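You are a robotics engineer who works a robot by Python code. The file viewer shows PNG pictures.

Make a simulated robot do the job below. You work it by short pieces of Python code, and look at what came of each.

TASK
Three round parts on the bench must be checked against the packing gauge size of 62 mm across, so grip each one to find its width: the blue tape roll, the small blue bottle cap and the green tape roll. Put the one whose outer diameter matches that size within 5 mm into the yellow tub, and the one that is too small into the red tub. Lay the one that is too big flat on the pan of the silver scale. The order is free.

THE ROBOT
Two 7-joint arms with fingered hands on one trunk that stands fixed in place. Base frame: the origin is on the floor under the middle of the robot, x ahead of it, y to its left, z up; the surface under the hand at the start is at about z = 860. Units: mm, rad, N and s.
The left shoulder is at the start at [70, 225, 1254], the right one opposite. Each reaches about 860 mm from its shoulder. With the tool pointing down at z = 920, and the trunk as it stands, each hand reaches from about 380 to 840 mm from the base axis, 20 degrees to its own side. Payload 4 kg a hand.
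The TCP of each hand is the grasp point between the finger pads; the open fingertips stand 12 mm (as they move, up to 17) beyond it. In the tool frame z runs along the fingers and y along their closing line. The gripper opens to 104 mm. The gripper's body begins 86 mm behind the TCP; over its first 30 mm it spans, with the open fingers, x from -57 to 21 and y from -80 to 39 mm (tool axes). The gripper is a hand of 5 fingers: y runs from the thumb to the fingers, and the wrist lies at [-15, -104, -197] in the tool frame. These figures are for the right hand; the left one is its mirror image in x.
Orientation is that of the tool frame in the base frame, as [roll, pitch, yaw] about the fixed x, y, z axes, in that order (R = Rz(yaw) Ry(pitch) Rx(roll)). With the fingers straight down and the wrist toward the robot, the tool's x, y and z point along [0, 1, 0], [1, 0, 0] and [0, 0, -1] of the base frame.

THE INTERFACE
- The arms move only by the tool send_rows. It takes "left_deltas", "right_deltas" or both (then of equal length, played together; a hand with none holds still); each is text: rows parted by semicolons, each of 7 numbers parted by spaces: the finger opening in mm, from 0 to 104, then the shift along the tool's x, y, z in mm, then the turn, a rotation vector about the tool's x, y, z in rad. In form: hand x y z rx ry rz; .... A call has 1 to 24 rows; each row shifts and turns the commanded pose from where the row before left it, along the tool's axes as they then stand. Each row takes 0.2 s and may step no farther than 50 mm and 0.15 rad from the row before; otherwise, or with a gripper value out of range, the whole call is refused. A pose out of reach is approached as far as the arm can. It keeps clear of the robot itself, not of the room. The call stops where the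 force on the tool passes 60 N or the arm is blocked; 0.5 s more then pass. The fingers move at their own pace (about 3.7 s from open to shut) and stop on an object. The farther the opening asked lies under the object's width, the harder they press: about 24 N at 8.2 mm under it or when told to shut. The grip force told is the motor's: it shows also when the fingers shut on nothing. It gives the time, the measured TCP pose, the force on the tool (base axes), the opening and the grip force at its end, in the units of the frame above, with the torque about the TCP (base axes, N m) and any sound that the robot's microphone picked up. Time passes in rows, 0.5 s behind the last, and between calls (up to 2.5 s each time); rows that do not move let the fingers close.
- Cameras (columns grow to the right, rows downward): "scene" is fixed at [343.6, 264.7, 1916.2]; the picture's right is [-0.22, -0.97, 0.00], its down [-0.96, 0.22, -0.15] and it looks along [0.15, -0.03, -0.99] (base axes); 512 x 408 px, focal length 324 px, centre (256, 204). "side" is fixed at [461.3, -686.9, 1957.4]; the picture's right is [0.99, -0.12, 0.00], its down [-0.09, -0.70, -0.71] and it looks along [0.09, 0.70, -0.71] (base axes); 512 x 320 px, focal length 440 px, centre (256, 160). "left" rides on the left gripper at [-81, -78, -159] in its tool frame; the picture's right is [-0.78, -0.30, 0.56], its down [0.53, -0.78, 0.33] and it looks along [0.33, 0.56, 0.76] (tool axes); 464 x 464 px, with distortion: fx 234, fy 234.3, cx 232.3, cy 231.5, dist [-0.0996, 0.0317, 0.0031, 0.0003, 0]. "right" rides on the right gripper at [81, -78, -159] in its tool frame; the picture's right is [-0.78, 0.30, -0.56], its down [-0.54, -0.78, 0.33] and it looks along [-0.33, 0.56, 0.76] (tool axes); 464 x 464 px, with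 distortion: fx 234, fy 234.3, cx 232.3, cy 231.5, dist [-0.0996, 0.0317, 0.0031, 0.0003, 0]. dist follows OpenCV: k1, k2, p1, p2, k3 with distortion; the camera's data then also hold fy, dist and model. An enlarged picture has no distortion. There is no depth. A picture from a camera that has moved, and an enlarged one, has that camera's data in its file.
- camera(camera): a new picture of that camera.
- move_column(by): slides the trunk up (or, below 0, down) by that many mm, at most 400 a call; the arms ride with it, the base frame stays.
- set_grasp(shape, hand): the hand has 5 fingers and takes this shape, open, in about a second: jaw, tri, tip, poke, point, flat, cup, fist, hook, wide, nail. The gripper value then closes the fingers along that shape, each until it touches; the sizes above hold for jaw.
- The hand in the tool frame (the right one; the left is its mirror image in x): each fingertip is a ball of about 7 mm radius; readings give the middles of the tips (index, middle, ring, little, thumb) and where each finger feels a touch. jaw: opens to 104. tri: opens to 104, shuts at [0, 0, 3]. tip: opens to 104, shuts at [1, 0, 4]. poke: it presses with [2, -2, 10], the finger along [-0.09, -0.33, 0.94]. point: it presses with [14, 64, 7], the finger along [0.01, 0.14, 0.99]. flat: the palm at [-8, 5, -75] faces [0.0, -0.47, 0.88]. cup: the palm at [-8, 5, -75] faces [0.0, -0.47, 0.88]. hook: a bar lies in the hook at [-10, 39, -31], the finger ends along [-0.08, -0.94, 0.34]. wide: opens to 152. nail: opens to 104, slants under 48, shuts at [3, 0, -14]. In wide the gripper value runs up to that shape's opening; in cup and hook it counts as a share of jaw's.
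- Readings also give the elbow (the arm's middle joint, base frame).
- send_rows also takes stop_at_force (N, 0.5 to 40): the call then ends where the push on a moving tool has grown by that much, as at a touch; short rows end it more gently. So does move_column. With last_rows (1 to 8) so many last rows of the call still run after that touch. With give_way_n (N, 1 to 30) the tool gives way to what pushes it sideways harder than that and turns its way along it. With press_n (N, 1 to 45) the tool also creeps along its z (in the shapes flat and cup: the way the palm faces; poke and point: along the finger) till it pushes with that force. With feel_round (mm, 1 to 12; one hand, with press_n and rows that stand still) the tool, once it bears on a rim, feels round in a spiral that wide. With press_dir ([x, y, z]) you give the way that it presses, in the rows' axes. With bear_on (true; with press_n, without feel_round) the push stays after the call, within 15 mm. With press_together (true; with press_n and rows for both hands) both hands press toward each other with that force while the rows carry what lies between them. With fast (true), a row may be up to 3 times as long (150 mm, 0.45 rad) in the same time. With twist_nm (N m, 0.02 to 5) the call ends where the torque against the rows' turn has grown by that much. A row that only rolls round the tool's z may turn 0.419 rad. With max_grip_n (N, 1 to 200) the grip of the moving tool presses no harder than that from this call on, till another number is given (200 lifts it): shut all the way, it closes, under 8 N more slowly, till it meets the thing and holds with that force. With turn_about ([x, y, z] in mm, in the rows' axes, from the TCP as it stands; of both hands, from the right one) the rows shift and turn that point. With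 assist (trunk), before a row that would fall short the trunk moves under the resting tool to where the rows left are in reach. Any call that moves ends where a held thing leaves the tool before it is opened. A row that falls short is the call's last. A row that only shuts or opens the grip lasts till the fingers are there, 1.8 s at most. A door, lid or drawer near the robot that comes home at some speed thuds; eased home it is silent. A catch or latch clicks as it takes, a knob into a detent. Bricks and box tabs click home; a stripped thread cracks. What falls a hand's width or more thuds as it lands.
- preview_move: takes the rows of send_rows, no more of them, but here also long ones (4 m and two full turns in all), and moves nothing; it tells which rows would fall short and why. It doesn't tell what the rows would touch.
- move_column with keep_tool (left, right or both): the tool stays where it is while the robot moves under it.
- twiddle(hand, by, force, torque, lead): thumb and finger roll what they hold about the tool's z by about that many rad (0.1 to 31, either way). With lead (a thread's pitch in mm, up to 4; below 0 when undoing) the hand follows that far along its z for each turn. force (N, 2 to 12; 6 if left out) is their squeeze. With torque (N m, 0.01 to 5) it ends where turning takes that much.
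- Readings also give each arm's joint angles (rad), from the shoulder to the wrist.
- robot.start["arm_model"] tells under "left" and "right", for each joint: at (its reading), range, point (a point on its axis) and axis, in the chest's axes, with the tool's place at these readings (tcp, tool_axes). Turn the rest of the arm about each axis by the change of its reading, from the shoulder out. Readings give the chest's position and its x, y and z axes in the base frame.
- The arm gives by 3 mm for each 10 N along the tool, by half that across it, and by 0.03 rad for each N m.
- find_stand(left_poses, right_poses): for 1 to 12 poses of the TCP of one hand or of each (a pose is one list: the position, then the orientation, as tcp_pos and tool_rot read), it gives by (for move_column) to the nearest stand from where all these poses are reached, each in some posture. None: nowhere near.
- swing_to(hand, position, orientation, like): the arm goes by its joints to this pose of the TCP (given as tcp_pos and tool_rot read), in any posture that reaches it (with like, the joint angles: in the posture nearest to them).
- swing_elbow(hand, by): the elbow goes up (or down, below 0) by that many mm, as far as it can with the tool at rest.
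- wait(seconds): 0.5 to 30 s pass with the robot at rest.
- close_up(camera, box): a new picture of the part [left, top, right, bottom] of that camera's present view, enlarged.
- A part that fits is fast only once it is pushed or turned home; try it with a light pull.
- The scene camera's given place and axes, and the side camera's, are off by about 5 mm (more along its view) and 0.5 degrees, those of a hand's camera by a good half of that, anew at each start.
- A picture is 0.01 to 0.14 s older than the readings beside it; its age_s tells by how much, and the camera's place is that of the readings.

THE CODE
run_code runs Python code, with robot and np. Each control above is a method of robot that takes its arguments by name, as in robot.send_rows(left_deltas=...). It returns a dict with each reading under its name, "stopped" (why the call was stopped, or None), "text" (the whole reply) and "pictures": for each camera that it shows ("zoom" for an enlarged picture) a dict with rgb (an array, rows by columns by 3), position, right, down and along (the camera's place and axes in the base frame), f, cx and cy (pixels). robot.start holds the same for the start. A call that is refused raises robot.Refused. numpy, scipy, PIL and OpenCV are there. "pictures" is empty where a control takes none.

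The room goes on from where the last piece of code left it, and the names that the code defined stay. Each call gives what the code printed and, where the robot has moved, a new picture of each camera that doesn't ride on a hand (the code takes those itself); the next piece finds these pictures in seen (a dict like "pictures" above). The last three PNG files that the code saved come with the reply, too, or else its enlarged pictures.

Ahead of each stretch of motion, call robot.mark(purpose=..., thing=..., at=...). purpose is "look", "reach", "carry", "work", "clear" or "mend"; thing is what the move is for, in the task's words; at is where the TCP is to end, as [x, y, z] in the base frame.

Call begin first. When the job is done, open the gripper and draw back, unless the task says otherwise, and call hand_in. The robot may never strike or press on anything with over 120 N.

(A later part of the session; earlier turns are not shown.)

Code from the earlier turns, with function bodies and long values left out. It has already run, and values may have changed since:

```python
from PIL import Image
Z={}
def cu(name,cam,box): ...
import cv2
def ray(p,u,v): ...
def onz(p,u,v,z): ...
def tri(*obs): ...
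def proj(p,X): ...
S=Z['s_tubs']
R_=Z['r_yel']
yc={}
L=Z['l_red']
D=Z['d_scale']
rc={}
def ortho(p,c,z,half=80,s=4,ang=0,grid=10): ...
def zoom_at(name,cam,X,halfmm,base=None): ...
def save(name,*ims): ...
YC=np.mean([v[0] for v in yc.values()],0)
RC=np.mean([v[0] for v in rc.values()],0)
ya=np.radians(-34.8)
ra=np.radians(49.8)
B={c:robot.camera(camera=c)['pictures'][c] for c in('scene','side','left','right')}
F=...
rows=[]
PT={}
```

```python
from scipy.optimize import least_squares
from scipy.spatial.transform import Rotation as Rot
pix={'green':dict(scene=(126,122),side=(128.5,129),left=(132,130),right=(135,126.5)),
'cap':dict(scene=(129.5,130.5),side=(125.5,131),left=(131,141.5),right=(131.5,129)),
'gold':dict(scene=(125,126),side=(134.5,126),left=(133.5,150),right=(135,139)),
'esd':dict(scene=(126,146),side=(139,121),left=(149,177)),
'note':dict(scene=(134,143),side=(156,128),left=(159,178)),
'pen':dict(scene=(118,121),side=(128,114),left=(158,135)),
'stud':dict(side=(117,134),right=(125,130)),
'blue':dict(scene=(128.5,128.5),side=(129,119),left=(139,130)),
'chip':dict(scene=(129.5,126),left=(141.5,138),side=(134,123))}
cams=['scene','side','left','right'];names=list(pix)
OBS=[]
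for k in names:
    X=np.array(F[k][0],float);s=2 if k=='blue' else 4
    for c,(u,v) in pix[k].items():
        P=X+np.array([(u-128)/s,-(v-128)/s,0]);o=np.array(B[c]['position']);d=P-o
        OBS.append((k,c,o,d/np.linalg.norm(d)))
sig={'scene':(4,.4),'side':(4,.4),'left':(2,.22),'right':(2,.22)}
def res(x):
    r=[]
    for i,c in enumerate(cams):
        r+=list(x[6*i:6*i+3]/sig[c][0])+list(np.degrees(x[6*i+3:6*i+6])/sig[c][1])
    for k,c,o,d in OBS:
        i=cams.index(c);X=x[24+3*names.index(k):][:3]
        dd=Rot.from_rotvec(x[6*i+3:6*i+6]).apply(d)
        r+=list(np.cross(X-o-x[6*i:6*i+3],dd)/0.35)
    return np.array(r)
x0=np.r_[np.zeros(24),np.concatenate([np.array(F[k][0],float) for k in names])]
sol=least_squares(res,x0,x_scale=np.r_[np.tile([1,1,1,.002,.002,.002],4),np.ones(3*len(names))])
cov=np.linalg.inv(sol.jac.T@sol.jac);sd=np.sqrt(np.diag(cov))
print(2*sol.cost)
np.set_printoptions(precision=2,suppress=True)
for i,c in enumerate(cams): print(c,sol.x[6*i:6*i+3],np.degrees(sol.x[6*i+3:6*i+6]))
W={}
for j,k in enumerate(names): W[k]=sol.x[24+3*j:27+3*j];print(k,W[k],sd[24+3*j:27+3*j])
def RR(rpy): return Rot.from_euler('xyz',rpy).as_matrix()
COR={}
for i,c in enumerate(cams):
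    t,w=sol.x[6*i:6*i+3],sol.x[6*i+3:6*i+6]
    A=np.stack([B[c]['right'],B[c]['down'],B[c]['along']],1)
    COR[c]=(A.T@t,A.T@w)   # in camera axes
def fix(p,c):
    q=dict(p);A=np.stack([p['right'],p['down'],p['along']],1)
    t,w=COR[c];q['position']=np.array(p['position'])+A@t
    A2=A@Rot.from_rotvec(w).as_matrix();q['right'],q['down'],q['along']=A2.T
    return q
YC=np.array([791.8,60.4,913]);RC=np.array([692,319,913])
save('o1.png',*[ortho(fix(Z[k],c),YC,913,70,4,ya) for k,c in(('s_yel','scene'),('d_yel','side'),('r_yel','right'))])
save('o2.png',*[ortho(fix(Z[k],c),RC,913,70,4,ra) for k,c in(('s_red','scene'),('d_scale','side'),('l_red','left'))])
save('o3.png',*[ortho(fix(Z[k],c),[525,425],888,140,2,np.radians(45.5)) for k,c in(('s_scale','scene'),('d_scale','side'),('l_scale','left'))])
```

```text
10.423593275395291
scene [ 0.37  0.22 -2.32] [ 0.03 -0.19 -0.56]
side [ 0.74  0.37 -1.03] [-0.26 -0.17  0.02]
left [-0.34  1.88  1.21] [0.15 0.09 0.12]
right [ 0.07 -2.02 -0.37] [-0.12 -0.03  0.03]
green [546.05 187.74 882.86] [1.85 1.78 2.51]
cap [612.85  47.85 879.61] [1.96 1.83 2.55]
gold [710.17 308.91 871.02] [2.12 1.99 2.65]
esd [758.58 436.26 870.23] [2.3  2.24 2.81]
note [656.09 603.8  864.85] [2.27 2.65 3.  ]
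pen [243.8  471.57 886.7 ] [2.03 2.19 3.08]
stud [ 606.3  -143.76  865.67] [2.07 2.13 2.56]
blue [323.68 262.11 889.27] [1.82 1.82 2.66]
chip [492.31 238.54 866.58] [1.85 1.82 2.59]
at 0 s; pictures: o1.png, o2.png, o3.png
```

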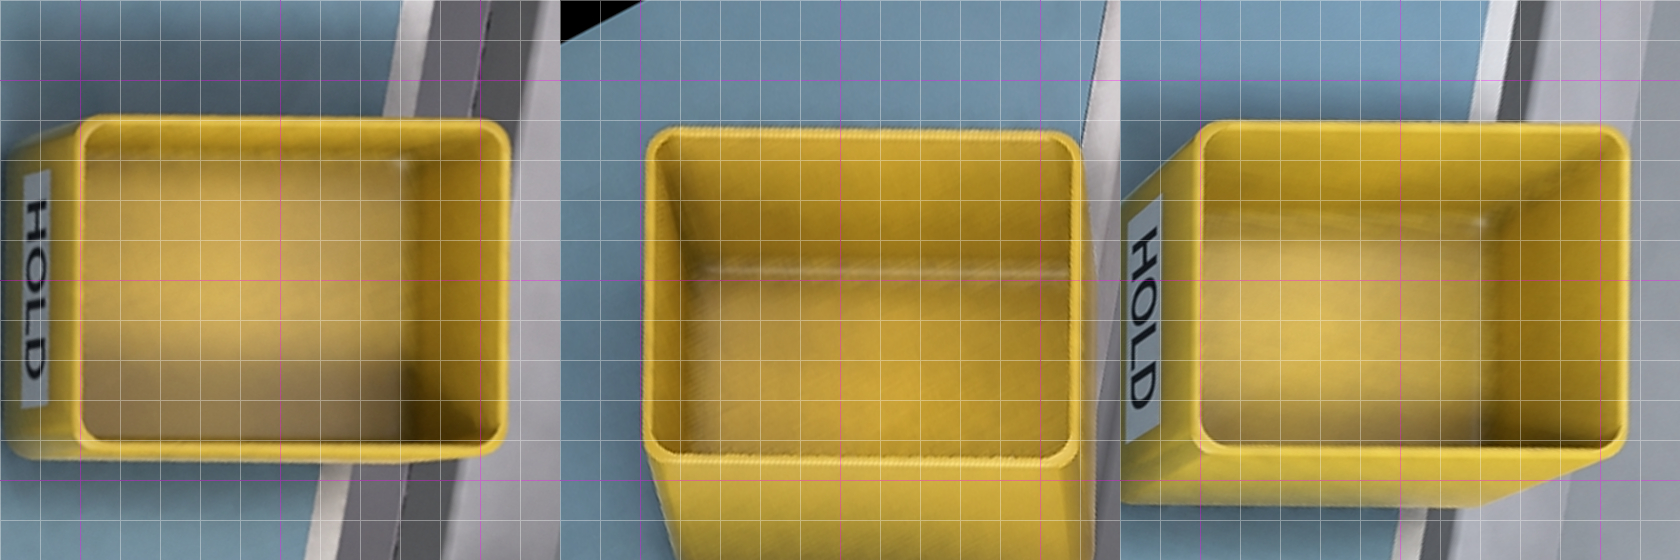

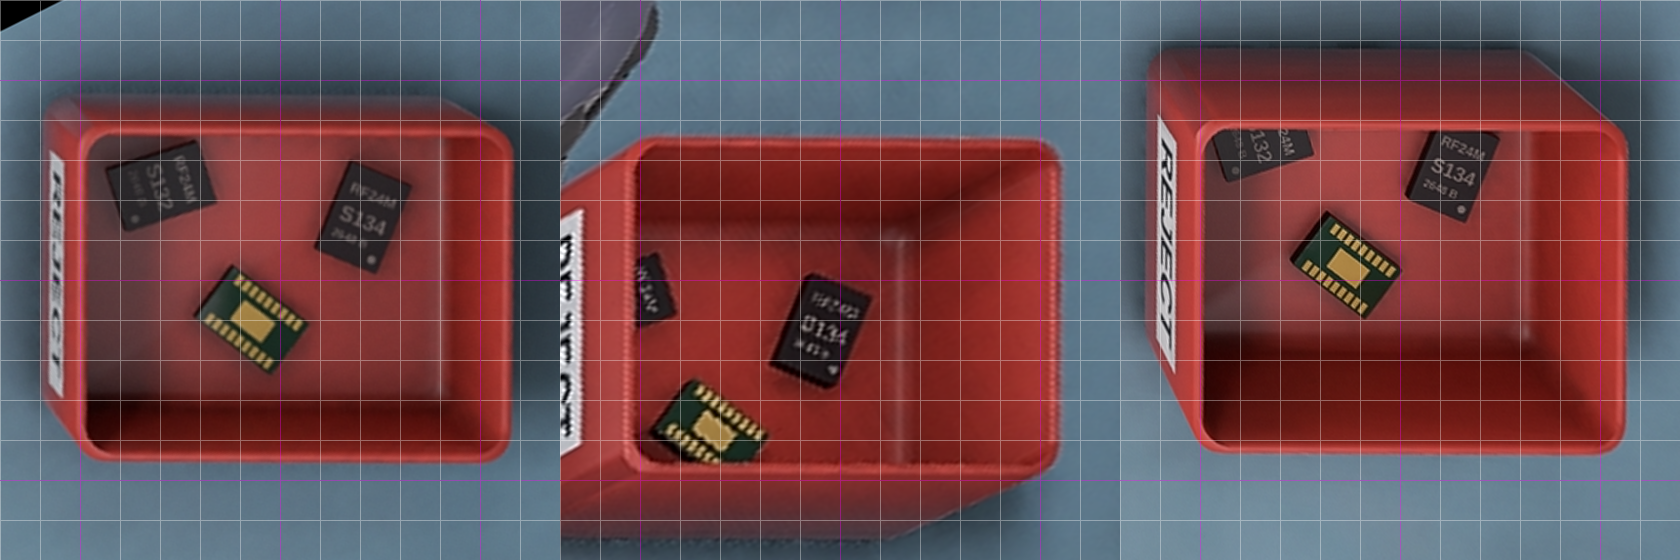

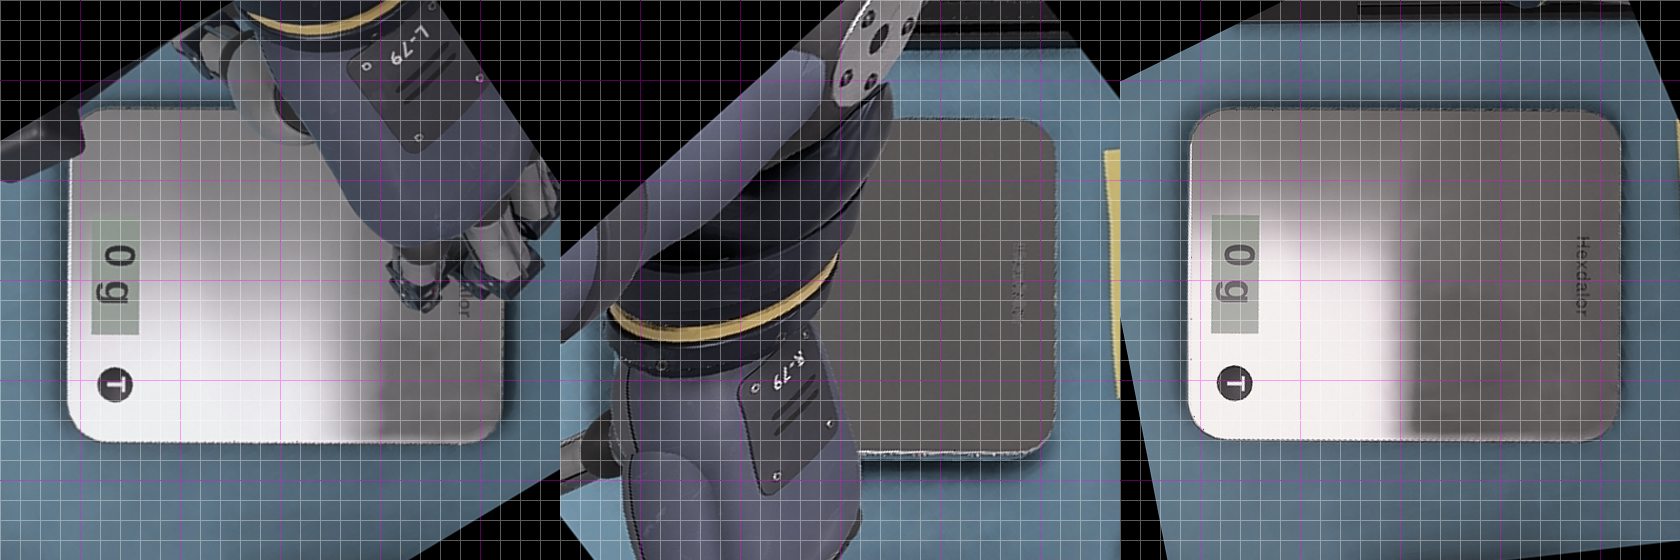

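```python
np.set_printoptions(precision=1,suppress=True)
Bf={c:fix(B[c],c) for c in B}
print('post scene',[onz(Bf['scene'],u,v,864) for u,v in((317,103),(333,112))])
print('post right',[onz(Bf['right'],u/2,v/2,864) for u,v in((424,450),(437,478))])
print('post left',[onz(Bf['left'],u/2,v/2,864) for u,v in((864,158),(920,152))])
for z in (1100,1200,1300,1400):
    print(z,'shelf scene',[onz(Bf['scene'],u,v,z)[:2] for u,v in((190,0),(0,245))],'side',[onz(Bf['side'],u,v,z)[:2] for u,v in((230,0),(415,70))])
save('o1.png',*[ortho(fix(Z[k],c),[795,55],909,70,4,ya) for k,c in(('s_yel','scene'),('d_yel','side'),('r_yel','right'))])
save('a.png',cv2.resize(B['scene']['rgb'],None,fx=2,fy=2,interpolation=cv2.INTER_CUBIC),cv2.resize(B['side']['rgb'],None,fx=2,fy=2,interpolation=cv2.INTER_CUBIC))
p1=zoom_at('lh','side',np.array(robot.start['left_tcp_pos'])+[-20,0,50],110,B['side'])
p2=zoom_at('rh','side',np.array(robot.start['right_tcp_pos'])+[-10,0,30],80,B['side'])
save('b.png',cv2.resize(p1['rgb'],None,fx=2,fy=2,interpolation=cv2.INTER_CUBIC),cv2.resize(p2['rgb'],None,fx=2,fy=2,interpolation=cv2.INTER_CUBIC))
R0=np.array([[0,1,0],[1,0,0],[0,0,-1.]]).T
def ori(head,pitch=0,lean=0):
    # head: heading of tool y (deg); pitch>0: fingers swing forward; lean>0: wrist toward tool -x
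    return Rot.from_euler('z',head,degrees=True).as_matrix()@R0@Rot.from_euler('y',lean,degrees=True).as_matrix()@Rot.from_euler('x',-pitch,degrees=True).as_matrix()
def rpy(R): return Rot.from_matrix(R).as_euler('xyz')
def pose(p,R): return [float(x) for x in np.r_[p,rpy(R)]]
for nm,p,R in [('blue',[324,262,875],ori(0)),('blue30',[324,262,875],ori(30)),('blue-30',[324,262,875],ori(-30)),('scale',[534,438,895],ori(20)),('cap',[613,48,877],ori(0)),('red',[696,317,885],ori(50)),('green',[546,188,880],ori(-35)),
  ('yel',[795,55,885],ori(-35)),('yel l10',[795,55,885],ori(-35,0,10)),('yel l15',[795,55,885],ori(-35,0,15)),('yel l20',[795,55,885],ori(-35,0,20)),('yel p10',[795,55,885],ori(-35,10,0)),('yel p10 l10',[795,55,885],ori(-35,10,10)),('yel p15 l10',[795,55,885],ori(-35,15,10))]:
    print(nm,np.array(p)+R@[15,-104,-197],robot.find_stand(left_poses=[pose(p,R)])['text'])
```

```text
post scene [array([800.1, -60.1, 864. ]), array([ 755.4, -105. ,  864. ])]
post right [array([760.4, -56.5, 864. ]), array([738., -85., 864.])]
post left [array([772.3, -33.5, 864. ]), array([735.8, -61. , 864. ])]
1100 shelf scene [array([1081.3,  280.7]), array([518.3, 881.7])] side [array([ 581.1, 1138.7]), array([1172.2,  528.9])]
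1200 shelf scene [array([990.7, 278.7]), array([496.9, 805.9])] side [array([567.2, 925.6]), array([1089.2,  387. ])]
1300 shelf scene [array([900.1, 276.8]), array([475.5, 730.1])] side [array([553.3, 712.5]), array([1006.3,  245.1])]
1400 shelf scene [array([809.5, 274.9]), array([454. , 654.3])] side [array([539.4, 499.3]), array([923.4, 103.1])]
blue [ 220.  277. 1072.] by: 0.0
blue30 [ 226.4  223.  1072. ] by: 0.0
blue-30 [ 241.4  327.  1072. ] by: 0.0
scale [ 431.1  416.5 1092. ] by: 0.0
cap [ 509.   63. 1074.] by: 0.0
red [ 617.7  247.  1082. ] by: -100.0
green [ 469.4  259.9 1077. ] by: 0.0
yel [ 718.4  126.9 1082. ] by: None
yel l10 [ 698.7   98.7 1081.6] by: None
yel l15 [ 688.9   84.8 1079.2] by: None
yel l20 [ 679.2   71.  1075.2] by: None
yel p10 [ 691.7  145.7 1060.9] by: None
yel p10 l10 [ 674.   120.4 1060.9] by: None
yel p15 l10 [ 663.1  130.7 1048.5] by: -200.0
at 0 s; pictures: scene, side, o1.png
```

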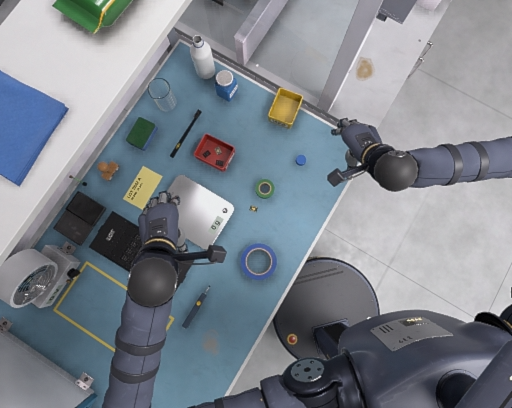

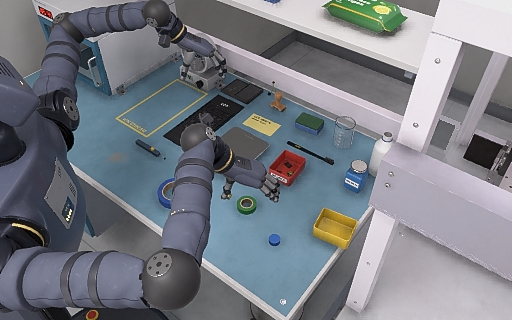

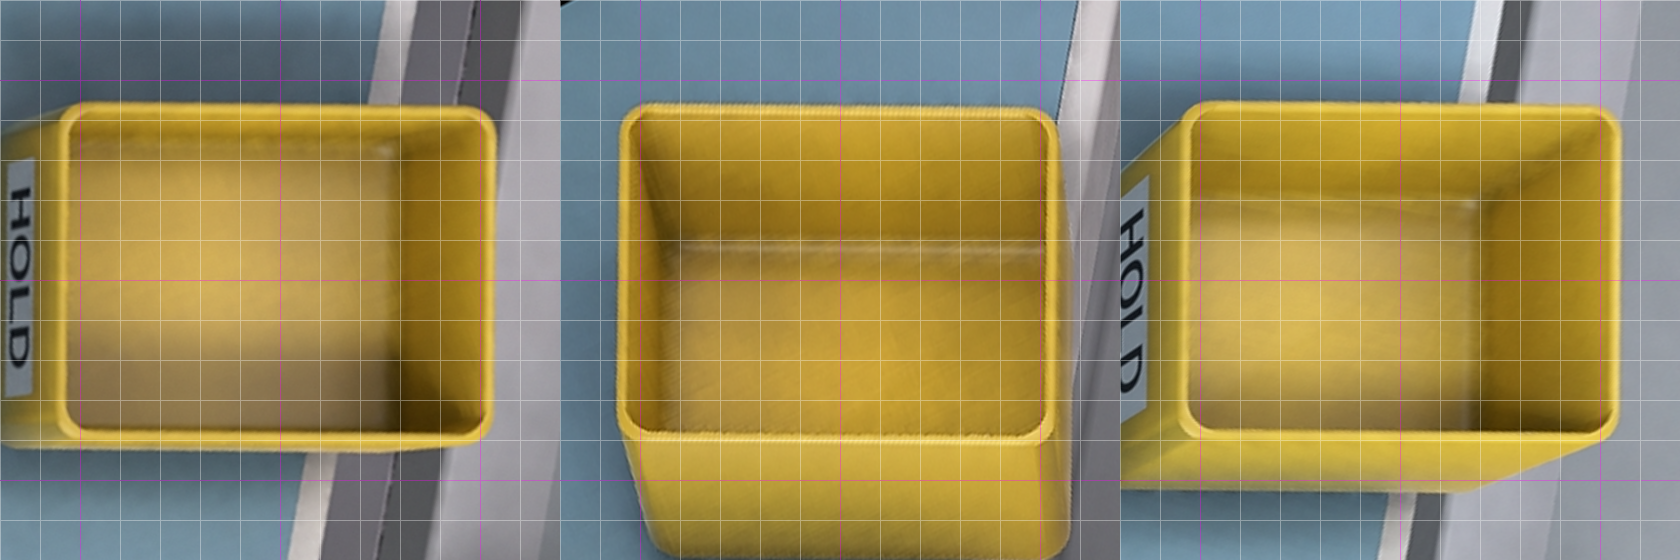

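```python
AM=robot.start['arm_model']
def fk(h,q,cz=1253.1):
    m=AM[h];T=np.eye(4);pts=[]
    for i in range(7):
        a=np.array(m['axis'][i]);a=a/np.linalg.norm(a);p=np.array(m['point'][i])
        pts.append((T@np.r_[p,1])[:3]+[0,0,cz])
        Rm=Rot.from_rotvec(a*(q[i]-m['at'][i])).as_matrix();M=np.eye(4);M[:3,:3]=Rm;M[:3,3]=p-Rm@p;T=T@M
    return (T@np.r_[m['tcp'],1])[:3]+[0,0,cz],T[:3,:3]@np.array(m['tool_axes']).T,np.array(pts)
def ik(h,p,R,q0,cz=1253.1,w=1.0):
    lo,hi=np.array(AM[h]['range']).T
    def f(q):
        P,Rr,_=fk(h,q,cz);return np.r_[P-p,300*Rot.from_matrix(Rr.T@R).as_rotvec(),w*(q-q0)]
    s=least_squares(f,np.clip(q0,lo+1e-3,hi-1e-3),bounds=(lo,hi));return s.x,np.linalg.norm(s.fun[:6])
np.set_printoptions(precision=2,suppress=True)
qL=np.array(robot.start['left_joint angles'])
for e in (0.035,.2,.4,.6,.8,1):
    q=qL.copy();q[3]=e;pts=fk('left',q)[2];print(e,np.linalg.norm(pts[5]-pts[1]))
ST=dict(robot.start)
def cur(h): return np.array(ST[h+'_tcp_pos'],float),RR(ST[h+'_tool_rot'])
def rowtxt(p0,Ra,seq):
    out=[]
    for g,p,R in seq:
        d=Ra.T@(np.array(p)-p0);w=Rot.from_matrix(Ra.T@R).as_rotvec()
        out.append('%.1f %.2f %.2f %.2f %.5f %.5f %.5f'%(g,*d,*w));p0,Ra=np.array(p,float),R
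    return '; '.join(out)
for nm,p,R in [('red',[696,317,885],ori(50)),('red30',[696,317,885],ori(30)),('yel',[795,57,885],ori(-35)),('yel l15',[795,57,885],ori(-35,0,15)),('yel p10 l10',[795,57,885],ori(-35,10,10)),('yel p8 l20',[795,57,885],ori(-35,8,20)),('yel p15 l10',[795,57,885],ori(-35,15,10))]:
    for cz in (1253,1100):
        q,e=ik('left',np.array(p),R,qL,cz);pts=fk('left',q,cz)[2];print(nm,cz,q,round(e,1),round(np.linalg.norm(pts[5]-pts[1])),pts[3])
    print('  ',robot.preview_move(left_deltas=rowtxt(*cur('left'),[(100,[500,330,1000],ori(0)),(100,p,R)]))['text'])
```

```text
0.035 640.547383589022
0.2 640.7431044327783
0.4 635.1447321352119
0.6 623.2066430785534
0.8 605.0484985997174
1 580.8523662897159
red 1253 [ 0.92  0.41 -0.78  1.05  0.21 -1.42  1.27] 0.0 574 [ 322.69  344.73 1077.13]
red 1100 [-1.15  2.57  0.79  1.35  1.35 -1.11  1.71] 24.4 525 [ 335.45  392.5  1203.08]
   left hand would fall short: row 2 (row 2: joint 1, 2 at its end (1 is at the shoulder); short by 92.0 mm and 0.349 rad; another posture of the arm reaches the last pose; with assist the robot looks for a place from which the rows are in reach)
left fingertips at the last pose, as now bent (base frame): [[737.0, 356.0, 881.0], [724.0, 368.0, 880.0], [712.0, 380.0, 884.0], [698.0, 387.0, 903.0], [657.0, 270.0, 882.0]]
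red30 1253 [ 0.84  0.49 -0.71  1.16  0.31 -1.25  0.93] 0.0 558 [ 301.68  369.56 1067.14]
red30 1100 [ 1.07  0.56 -0.72  1.31  0.46 -1.56  0.88] 0.0 531 [328.26 390.3  977.18]
   left hand would fall short: row 2 (row 2: joint 1, 2 at its end (1 is at the shoulder); short by 82.0 mm and 0.192 rad; another posture of the arm reaches the last pose; with assist the robot looks for a place from which the rows are in reach)
left fingertips at the last pose, as now bent (base frame): [[748.0, 339.0, 881.0], [740.0, 355.0, 880.0], [733.0, 370.0, 884.0], [723.0, 381.0, 903.0], [643.0, 286.0, 882.0]]
yel 1253 [ 1.25 -0.11 -0.6   0.13  0.9  -0.74 -0.6 ] 31.0 641 [ 385.28  177.18 1166.43]
yel 1100 [ 1.49 -0.11 -0.62  0.13  0.9  -0.99 -0.51] 11.8 641 [ 396.71  176.5  1089.86]
   left hand would fall short: row 2 (row 2: joint 1, 2 at its end (1 is at the shoulder); short by 245.0 mm and 0.349 rad; no clear posture reaches the last pose from here; with assist the robot looks for a place from which the rows are in reach)
left fingertips at the last pose, as now bent (base frame): [[837.0, 17.0, 881.0], [848.0, 31.0, 880.0], [858.0, 44.0, 884.0], [865.0, 58.0, 903.0], [745.0, 89.0, 882.0]]
yel l15 1253 [ 1.25 -0.17 -0.75  0.13  0.69 -0.64 -0.45] 14.2 641 [ 380.55  155.69 1163.89]
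yel l15 1100 [-1.15  2.57  0.93  1.52  1.36 -0.46  0.48] 154.8 493 [ 335.49  391.01 1205.36]
   left hand would fall short: row 2 (row 2: joint 1, 2 at its end (1 is at the shoulder); short by 251.0 mm and 0.401 rad; the last pose is in reach with the trunk moved by -100.0 mm; with assist the robot looks for a place from which the rows are in reach)
left fingertips at the last pose, as now bent (base frame): [[838.0, 18.0, 880.0], [848.0, 31.0, 883.0], [858.0, 43.0, 891.0], [861.0, 53.0, 914.0], [745.0, 90.0, 882.0]]
yel p10 l10 1253 [ 1.2  -0.11 -0.65  0.16  0.92 -0.54 -0.69] 0.6 641 [ 379.84  175.83 1149.28]
yel p10 l10 1100 [-1.15  2.57  0.88  1.51  1.28 -0.29  0.61] 136.1 494 [ 335.5   391.56 1204.45]
   left hand would fall short: row 2 (row 2: joint 1, 2 at its end (1 is at the shoulder); short by 243.0 mm and 0.384 rad; another posture of the arm reaches the last pose; with assist the robot looks for a place from which the rows are in reach)
left fingertips at the last pose, as now bent (base frame): [[836.0, 17.0, 890.0], [847.0, 30.0, 892.0], [856.0, 43.0, 899.0], [858.0, 56.0, 920.0], [747.0, 90.0, 872.0]]
yel p8 l20 1253 [ 1.13 -0.06 -0.87  0.4   0.63 -0.57 -0.32] 0.1 635 [ 372.    189.36 1123.78]
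yel p8 l20 1100 [-1.15  2.57  0.9   1.55  1.05 -0.39  0.71] 142.3 485 [ 335.5   391.32 1204.84]
   left hand would fall short: row 2 (row 2: joint 1, 2 at its end (1 is at the shoulder); short by 249.0 mm and 0.436 rad; another posture of the arm reaches the last pose; with assist the robot looks for a place from which the rows are in reach)
left fingertips at the last pose, as now bent (base frame): [[836.0, 16.0, 887.0], [847.0, 29.0, 892.0], [855.0, 41.0, 902.0], [855.0, 50.0, 924.0], [748.0, 92.0, 875.0]]
yel p15 l10 1253 [ 1.08 -0.01 -0.72  0.43  0.92 -0.53 -0.59] 0.1 634 [ 368.01  208.86 1111.27]
yel p15 l10 1100 [-1.15  2.57  0.85  1.52  1.06 -0.22  0.83] 129.3 492 [ 335.5   391.83 1204.04]
   left hand would fall short: row 2 (row 2: joint 1, 2 at its end (1 is at the shoulder); short by 241.0 mm and 0.401 rad; another posture of the arm reaches the last pose; with assist the robot looks for a place from which the rows are in reach)
left fingertips at the last pose, as now bent (base frame): [[835.0, 16.0, 895.0], [846.0, 29.0, 897.0], [855.0, 43.0, 904.0], [855.0, 57.0, 924.0], [749.0, 90.0, 867.0]]
at 0 s; pictures: scene, side
```

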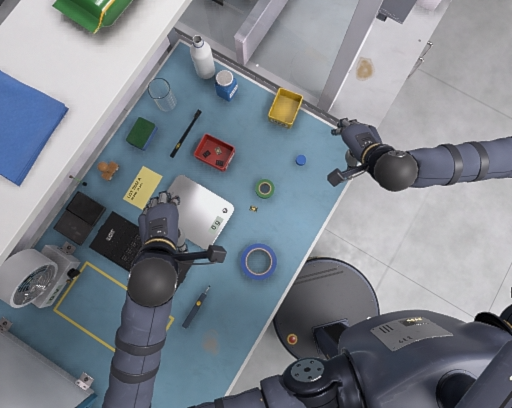

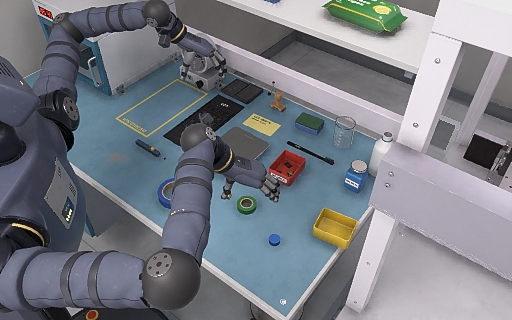

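View /workdir/runs/start0/b.png

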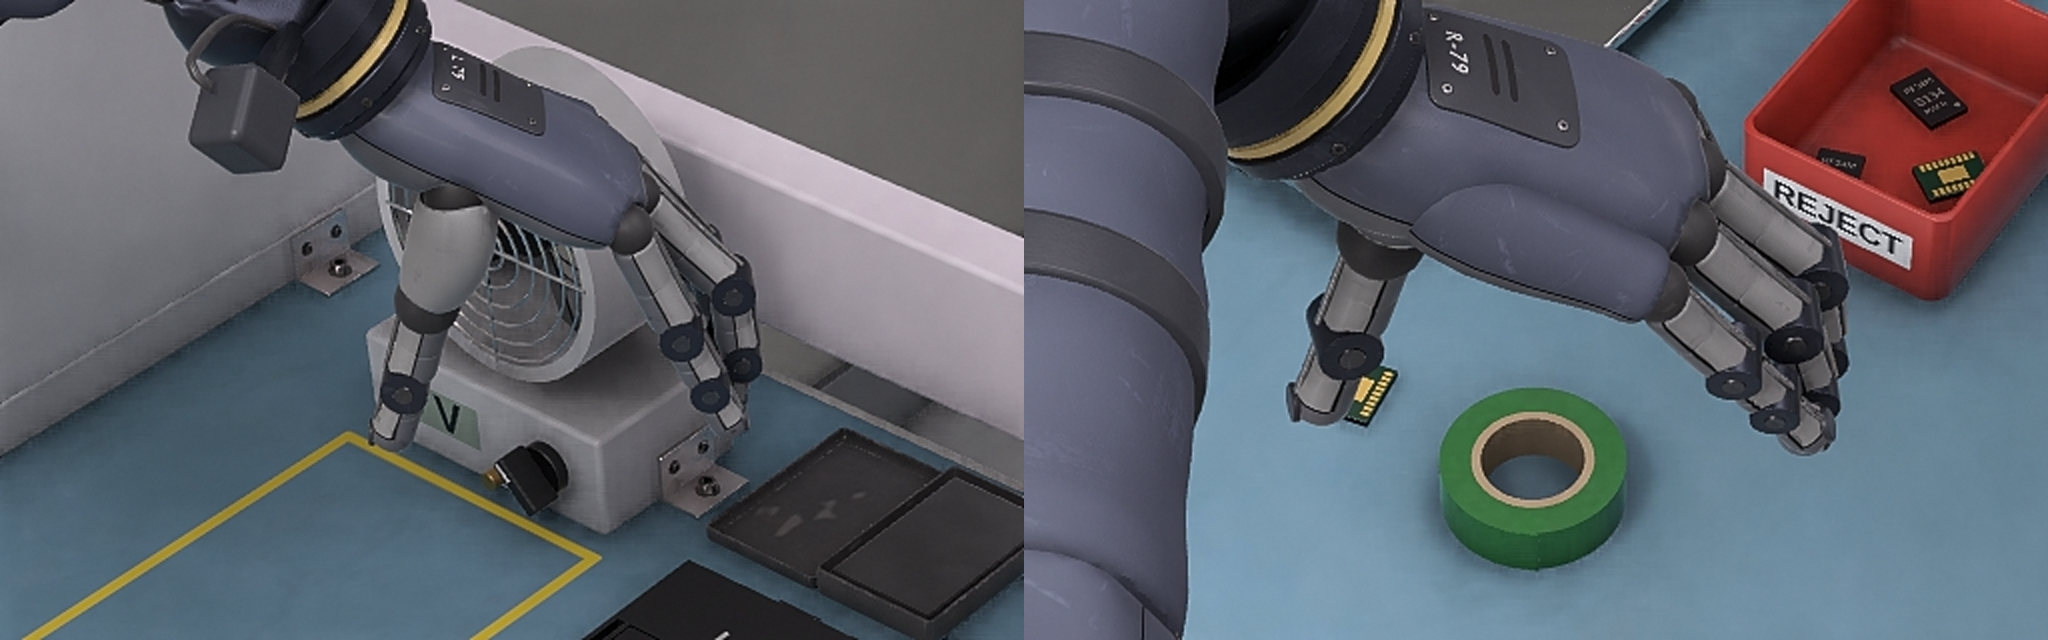

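```python
BL=np.array([323.7,262.1]);ZB=864.
sa=np.radians(45.5);su=np.array([np.cos(sa),np.sin(sa)]);sv=np.array([-su[1],su[0]])
SC=np.array([525,425])+su*2.75+sv*2.75+np.array([181,160])*6/1030;print('scale centre',SC)
for hd in (-20,-35,-50):
    seq=[(100,[*BL,930],ori(hd)),(100,[*BL,865],ori(hd)),(100,[*BL,920],ori(hd)),(100,[*SC,930],ori(hd/2)),(100,[*SC,885],ori(hd/2)),(100,[*SC,960],ori(hd/2)),(100,[546,188,960],ori(-35,2,18)),(100,[546,188,880],ori(-35,2,18)),(100,[613,48,880],ori(0)),(100,[696,317,885],ori(50))]
    print(hd,robot.preview_move(left_deltas=rowtxt(*cur('left'),seq))['text'])
def ik_el(h,p,R,q0,ez,cz=1253.1):
    lo,hi=np.array(AM[h]['range']).T
    def f(q):
        P,Rr,pts=fk(h,q,cz);return np.r_[P-p,300*Rot.from_matrix(Rr.T@R).as_rotvec(),0.3*(q-q0),0.1*(pts[3][2]-ez)]
    s=least_squares(f,np.clip(q0,lo+1e-3,hi-1e-3),bounds=(lo,hi));return s.x,np.linalg.norm(s.fun[:6])
for hd in (-20,-35,-50):
  for ez in (1100,1150,1190):
    q,e=ik_el('left',np.array([*BL,925]),ori(hd),np.array([-.3,1.2,-.3,2.3,1.3,-1.2,0.]),ez);pts=fk('left',q)[2]
    print(hd,ez,q,round(e,1),pts[3],round(np.linalg.norm(pts[5]-pts[1])))
print(robot.preview_move(right_deltas=rowtxt(*cur('right'),[(104,[450,-220,1143],ori(25))]))['text'])
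```

```text
scale centre [526.02 429.82]
-20 left hand would fall short: row 1, 2, 3 (row 1: joint 4 at its end (1 is at the shoulder); short by 111.0 mm and 0.122 rad; another posture of the arm reaches the last pose; with assist the robot looks for a place from which the rows are in reach)
left fingertips at the last pose, as now bent (base frame): [[737.0, 356.0, 881.0], [724.0, 368.0, 880.0], [712.0, 380.0, 884.0], [698.0, 387.0, 903.0], [657.0, 271.0, 882.0]]
-35 every row is in reach
left fingertips at the last pose, as now bent (base frame): [[736.0, 356.0, 881.0], [724.0, 368.0, 880.0], [712.0, 380.0, 884.0], [698.0, 387.0, 903.0], [657.0, 271.0, 882.0]]
-50 every row is in reach
left fingertips at the last pose, as now bent (base frame): [[737.0, 356.0, 881.0], [724.0, 368.0, 880.0], [712.0, 380.0, 884.0], [698.0, 387.0, 903.0], [657.0, 271.0, 882.0]]
-20 1100 [-0.58  1.02  0.14  2.51  0.68 -1.06  0.4 ] 10.3 [  -6.2   507.77 1100.07] 237
-20 1150 [-0.63  1.21  0.11  2.51  0.63 -0.94  0.6 ] 10.3 [  18.94  534.74 1150.01] 237
-20 1190 [-0.69  1.36  0.1   2.51  0.56 -0.85  0.77] 10.3 [  43.5   548.22 1189.92] 237
-35 1100 [-0.6   1.01  0.23  2.48  0.93 -1.03  0.04] 0.0 [ -10.85  506.45 1100.  ] 246
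-35 1150 [-0.69  1.19  0.23  2.48  0.89 -0.88  0.18] 0.0 [   9.67  533.07 1149.97] 246
-35 1190 [-0.81  1.33  0.29  2.48  0.84 -0.76  0.32] 0.0 [  30.66  546.93 1189.93] 246
-50 1100 [-0.54  1.03  0.23  2.4   1.19 -1.06 -0.32] 0.0 [   1.51  509.7  1100.  ] 269
-50 1150 [-0.63  1.21  0.23  2.4   1.2  -0.88 -0.24] 0.0 [  18.53  534.67 1149.98] 269
-50 1190 [-0.75  1.34  0.28  2.4   1.19 -0.74 -0.16] 0.0 [  36.65  547.6  1189.95] 269
every row is in reach
right fingertips at the last pose, as now bent (base frame): [[500.0, -190.0, 1141.0], [508.0, -205.0, 1140.0], [515.0, -221.0, 1144.0], [520.0, -235.0, 1163.0], [396.0, -245.0, 1142.0]]
at 0 s; pictures: scene, side
```

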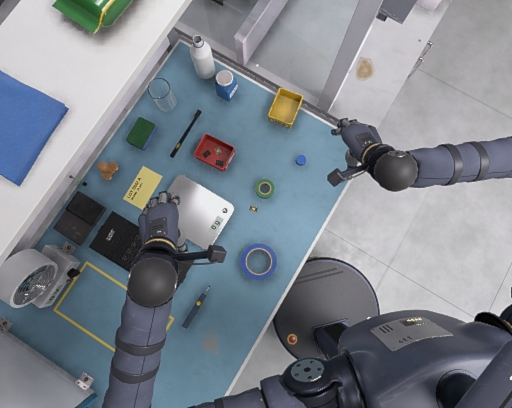

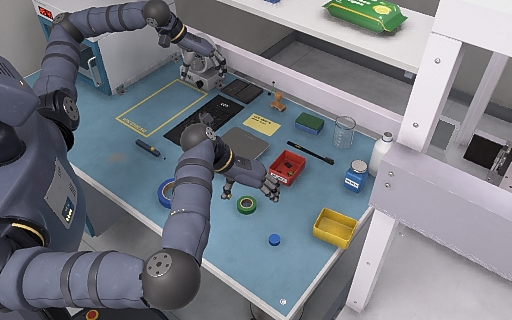

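```python
from scipy.spatial.transform import Slerp
CMD={h:cur(h) for h in('left','right')}
def upd(r,show=True,h='left'):
    for k,v in r.items():
        if k not in('pictures',): ST[k]=v
    if show:
        print('stopped:',r.get('stopped'))
        print('\n'.join(l for l in r['text'].split('\n') if not l.startswith(('right' if h=='left' else 'zzz','chest axes'))))
    return r
def ease(n,a=0.25):
    t=np.linspace(0,1,2001);v=np.minimum(1,np.minimum(t,1-t)/a+0.12);s=np.cumsum(v);s=(s-s[0])/(s[-1]-s[0])
    return np.interp(np.arange(1,n+1)/n,t,s)
def curve(ctrl,Ra,Rb,g0,g1,n,rs=(0,1),gs=(0,1),a=0.25):
    C=np.array(ctrl,float);t=np.linspace(0,1,400)[:,None,None];P=np.repeat(C[None],400,0)
    while P.shape[1]>1: P=(1-t)*P[:,:-1]+t*P[:,1:]
    P=P[:,0];L=np.r_[0,np.cumsum(np.linalg.norm(np.diff(P,axis=0),axis=1))];L/=L[-1]
    sl=Slerp([0,1],Rot.from_matrix([Ra,Rb]));out=[]
    for s in ease(n,a):
        u=np.clip((s-rs[0])/(rs[1]-rs[0]),0,1);w=np.clip((s-gs[0])/(gs[1]-gs[0]),0,1)
        out.append((g0+(g1-g0)*w,np.array([np.interp(s,L,P[:,i]) for i in range(3)]),sl(u).as_matrix()))
    return out
def go(left=None,right=None,pre=False,**kw):
    a={}
    if left: a['left_deltas']=rowtxt(*CMD['left'],left)
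    if right: a['right_deltas']=rowtxt(*CMD['right'],right)
    t=robot.preview_move(**a)['text']
    if pre or 'every row is in reach' not in t: print('PREVIEW',t);return None
    r=robot.send_rows(**a,**kw);upd(r,h='both' if right else 'left')
    for h,s in(('left',left),('right',right)):
        if s: CMD[h]=cur(h) if r['stopped'] else (np.array(s[-1][1],float),s[-1][2])
    return r
tgt=np.array([*BL,905]);RB=ori(-45)
robot.mark(purpose='reach',thing='blue tape roll',at=[*map(float,BL),866.])
upd(robot.set_grasp(shape='wide',hand='left'))
p0,Ra=CMD['left']
seq=curve([p0,[365,310,1030],tgt+[0,0,70],tgt],Ra,RB,150,138,13,rs=(0,.8),gs=(0,.3))
r=go(seq)
```

```text
stopped: None
time: 0.9
left_tcp_pos: [449.4, 414.8, 1207.4]
left_tool_rot: [-3.141, -0.001, 1.572]
left_force: [0.4, -0.7, -0.5]
left_ft_torque: [0.0, -0.01, 0.0]
left_opening: 149.6
left_finger_force: 0.1
left_shape: wide
left_fingertips: [[-6.3, 81.9, -13.0], [11.5, 82.2, -11.8], [27.6, 78.7, -13.3], [44.8, 74.1, -34.1], [1.2, -83.0, -13.7]]
left_joint angles: [0.293, 1.723, 0.106, 2.025, 1.593, -1.285, 0.487]
left_elbow: [72.8, 552.2, 1310.3]
trunk travel left (down, up): [-749.0, 191.0]
chest position: [0.1, -0.0, 1253.1]
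stopped: None
time: 4.0
left_tcp_pos: [321.8, 264.4, 904.8]
left_tool_rot: [-3.14, 0.003, 0.784]
left_force: [-0.4, 0.6, -0.9]
left_ft_torque: [0.01, 0.02, -0.05]
left_opening: 139.6
left_finger_force: 0.1
left_shape: wide
left_fingertips: [[-5.9, 76.3, -8.9], [10.8, 76.0, -7.2], [27.3, 77.1, -11.5], [44.6, 71.5, -29.4], [0.3, -76.7, -8.8]]
left_joint angles: [0.396, 1.6, -1.077, 2.395, 0.869, -0.476, 0.278]
left_elbow: [81.5, 555.4, 1249.7]
left joints allow a turn about the tool's z of: [0.0, 0.0]
trunk travel left (down, up): [-749.0, 191.0]
chest position: [-0.0, -0.0, 1253.1]
at 4 s; pictures: scene, side
```

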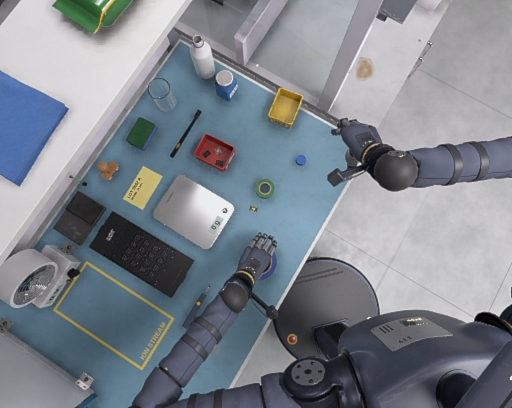

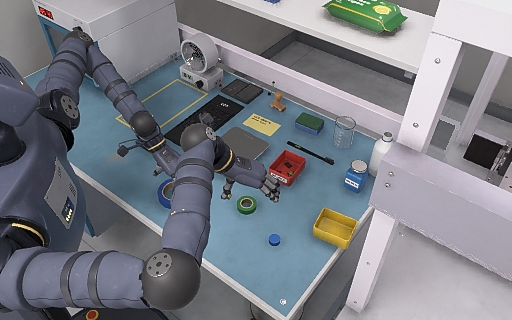

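```python
def snap(c): 
    r=robot.camera(camera=c);upd(r,False);return r['pictures'][c]
def tips(h='left'):
    p,R=cur(h);return p+np.array(ST[h+'_fingertips'])@R.T
def draw(p,pts,col=(255,0,0),s=2):
    im=cv2.resize(p['rgb'],None,fx=s,fy=s,interpolation=cv2.INTER_CUBIC)
    for u,v in proj(p,pts): cv2.circle(im,(int(round(u*s)),int(round(v*s))),2,col,-1)
    return im
def circ(c,r,z,n=48): a=np.linspace(0,2*np.pi,n,endpoint=False);return np.stack([c[0]+r*np.cos(a),c[1]+r*np.sin(a),np.full(n,z)],1)
pl=snap('left');Z['L1']=pl;print(ST['left_tcp_pos'],pl['position'])
pf=fix(pl,'left')
save('a.png',draw(pf,np.vstack([tips(),circ(BL,56,889.3),circ(W['green'],31,882.9),circ(W['cap'],16.5,879.6,16)])),ortho(pf,BL,889.3,70,5,np.radians(-45)))
print(tips())
```

```text
[321.8, 264.4, 904.8] [ 210.2  261.2 1065.9]
[[371.53 206.21 913.6 ]
 [383.14 218.22 911.85]
 [395.61 229.09 916.1 ]
 [403.96 245.29 933.95]
 [267.88 318.93 913.72]]
at 4 s; pictures: a.png
```

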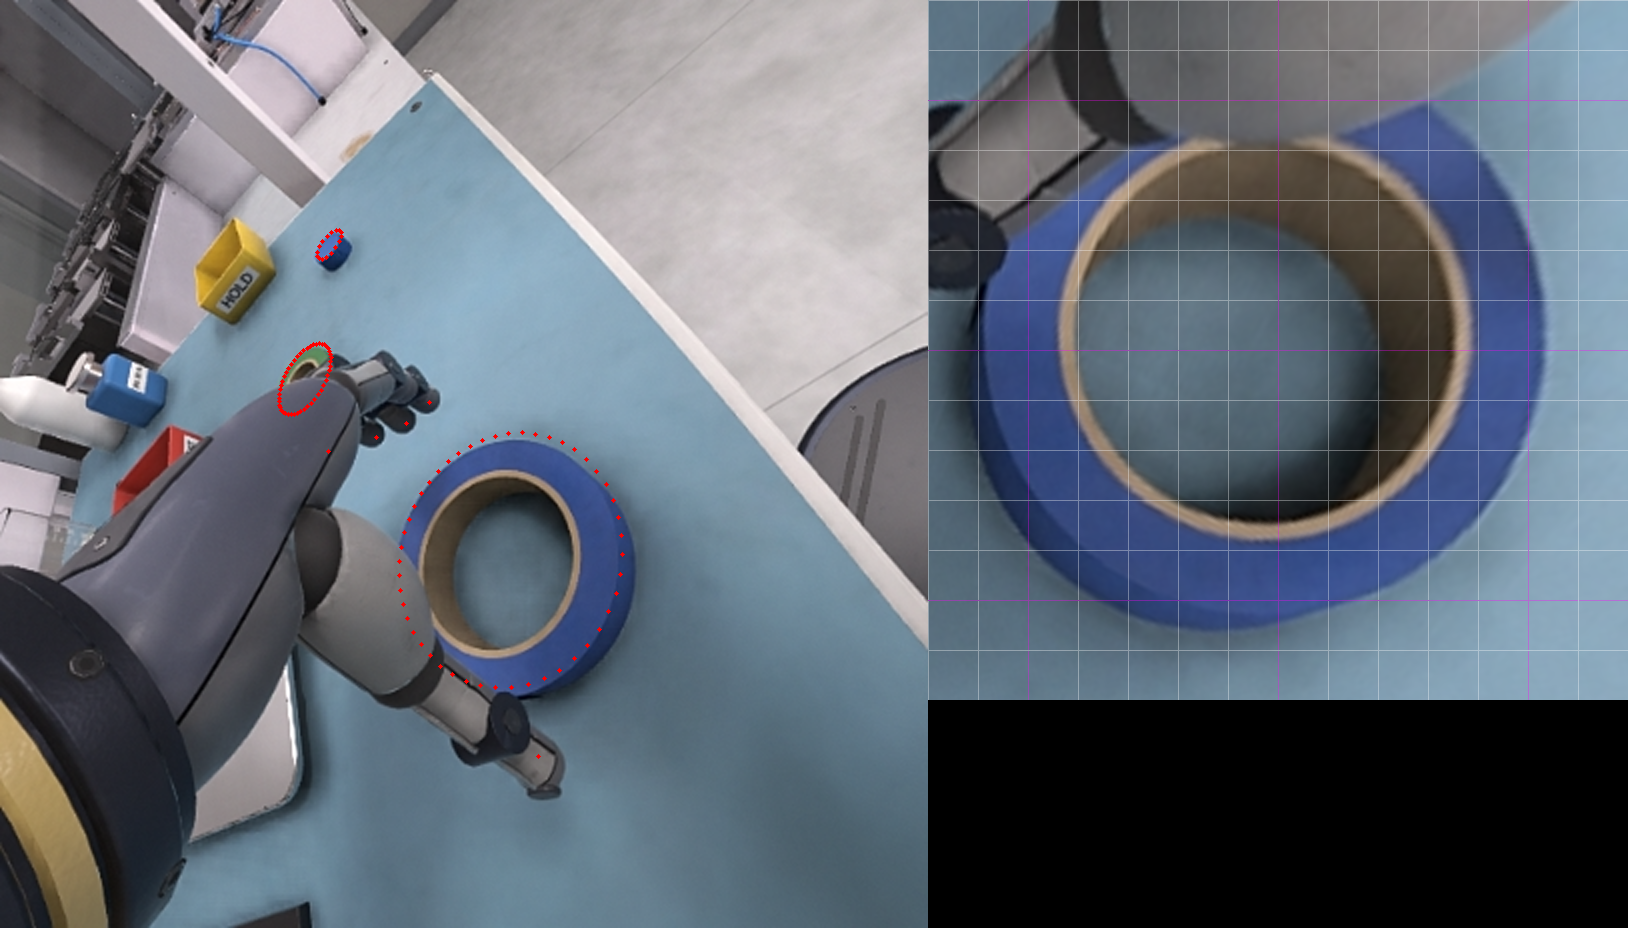

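```python
ims=[]
for k in('cap','stud'):
    p=zoom_at(k+'_L1','left',W[k],50,pl);ims.append(ortho(fix(p,'left'),W[k],W[k][2],32,8,0,grid=10))
save('a.png',*ims)
SP=SC+su*12
seq=[(100,[322.6,263.1,878],RB),(100,[330,270,920],RB),(100,[*SP,925],ori(-35)),(100,[*SP,895],ori(-35)),(100,[*SP,960],ori(-35)),(100,[546,188,960],ori(-35,2,18)),(100,[546,188,880],ori(-35,2,18)),(100,[613,48,880],ori(0)),(100,[696,317,885],ori(50))]
go(seq,pre=True)
p=zoom_at('s_scale2','scene',[*SC,882],150,B['scene']);q=zoom_at('d_scale2','side',[*SC,882],120,B['side'])
save('b.png',ortho(fix(p,'scene'),SC,882,125,3,sa),ortho(fix(q,'side'),SC,882,125,3,sa))
```

```text
PREVIEW every row is in reach
left fingertips at the last pose, as now bent (base frame): [[748.0, 370.0, 893.0], [735.0, 381.0, 891.0], [723.0, 393.0, 895.0], [707.0, 399.0, 914.0], [645.0, 257.0, 893.0]]
at 4 s; pictures: scene, side, a.png, b.png
```

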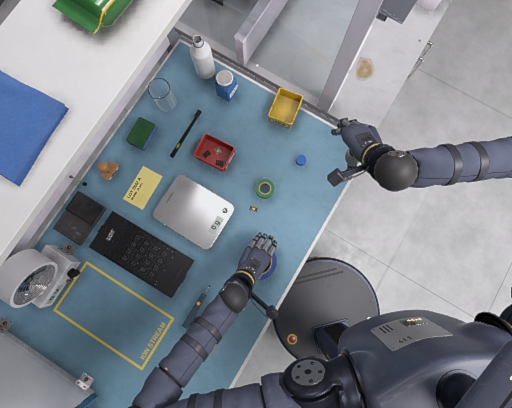

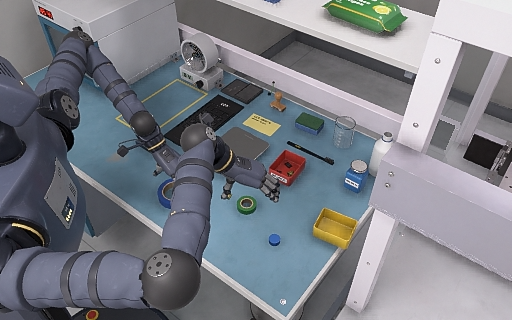

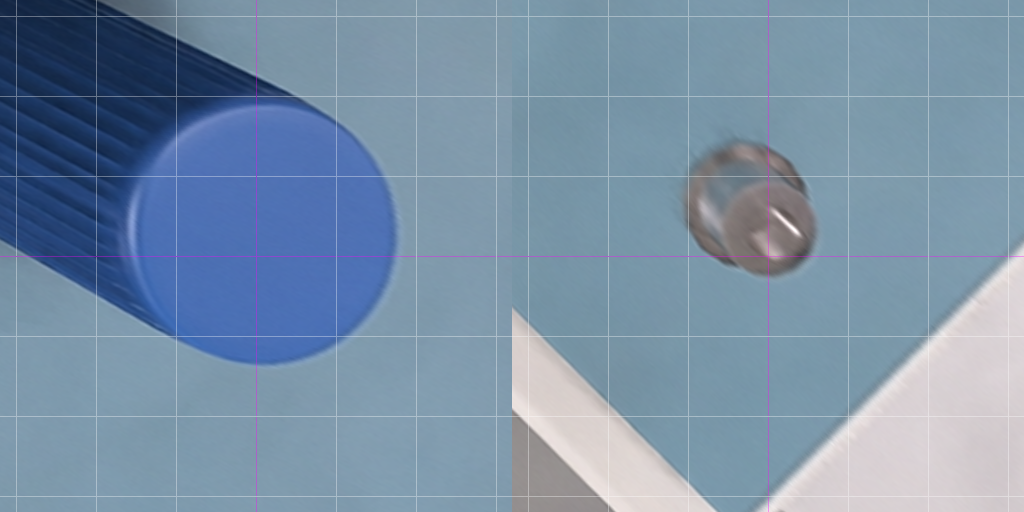

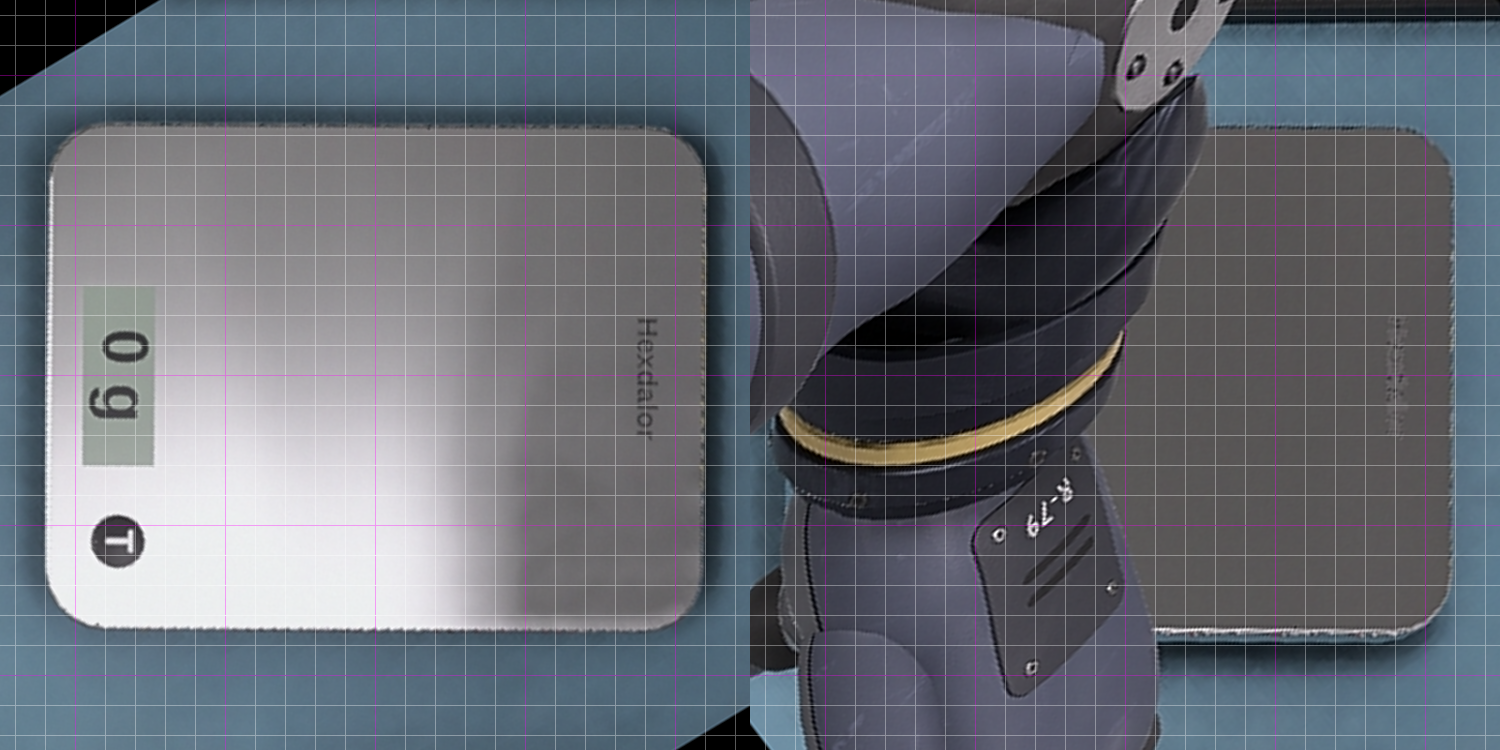

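View /workdir/runs/start0/a.png

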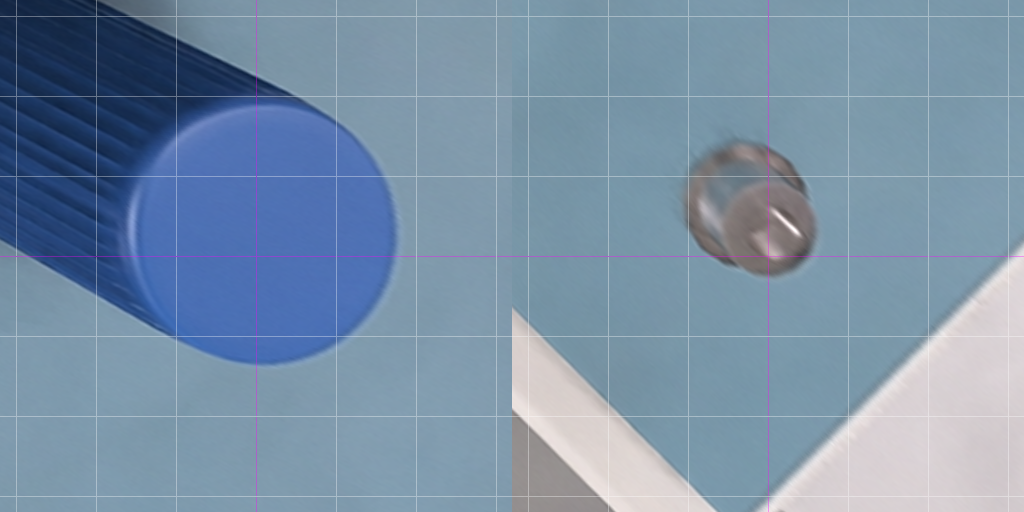

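```python
p0,Ra=CMD['left'];tgt=p0+[0,0,-27]
robot.mark(purpose='reach',thing='blue tape roll',at=[float(x) for x in tgt])
seq=curve([p0,tgt],Ra,Ra,138,130,4)+[(100,tgt,Ra)]*2
r=go(seq,max_grip_n=14)
print(tips())
pl=snap('left');pf=fix(pl,'left')
save('a.png',draw(pf,tips()))
```

```text
stopped: None
time: 6.5
left_tcp_pos: [321.2, 260.7, 880.1]
left_tool_rot: [-3.138, 0.003, 0.784]
left_force: [-0.3, 0.6, 2.4]
left_mean force: [0.41, 0.29, 2.2]
left_ft_torque: [0.08, 0.1, 0.02]
left_opening: 106.2
left_finger_force: 13.8
left_shape: wide
left_fingertips: [[-5.4, 60.4, 1.3], [11.0, 60.9, 3.1], [27.8, 56.9, 0.6], [41.9, 52.1, -16.4], [-0.1, -60.5, 1.3]]
left_touch: [[-7.4, 55.0, -4.4], [10.3, 55.2, 3.2], [25.1, 52.3, -0.2], -, [-0.3, -53.3, -5.2]]
left_joint angles: [0.363, 1.541, -1.105, 2.347, 0.766, -0.464, 0.321]
left_elbow: [88.4, 553.5, 1233.4]
left joints allow a turn about the tool's z of: [0.0, 0.0]
trunk travel left (down, up): [-749.0, 191.0]
chest position: [-0.1, -0.1, 1253.1]
[[360.02 214.12 878.6 ]
 [371.98 225.35 876.75]
 [381.06 240.04 879.21]
 [387.73 253.39 896.19]
 [278.4  303.47 879.02]]
at 7 s; pictures: scene, side, a.png
```

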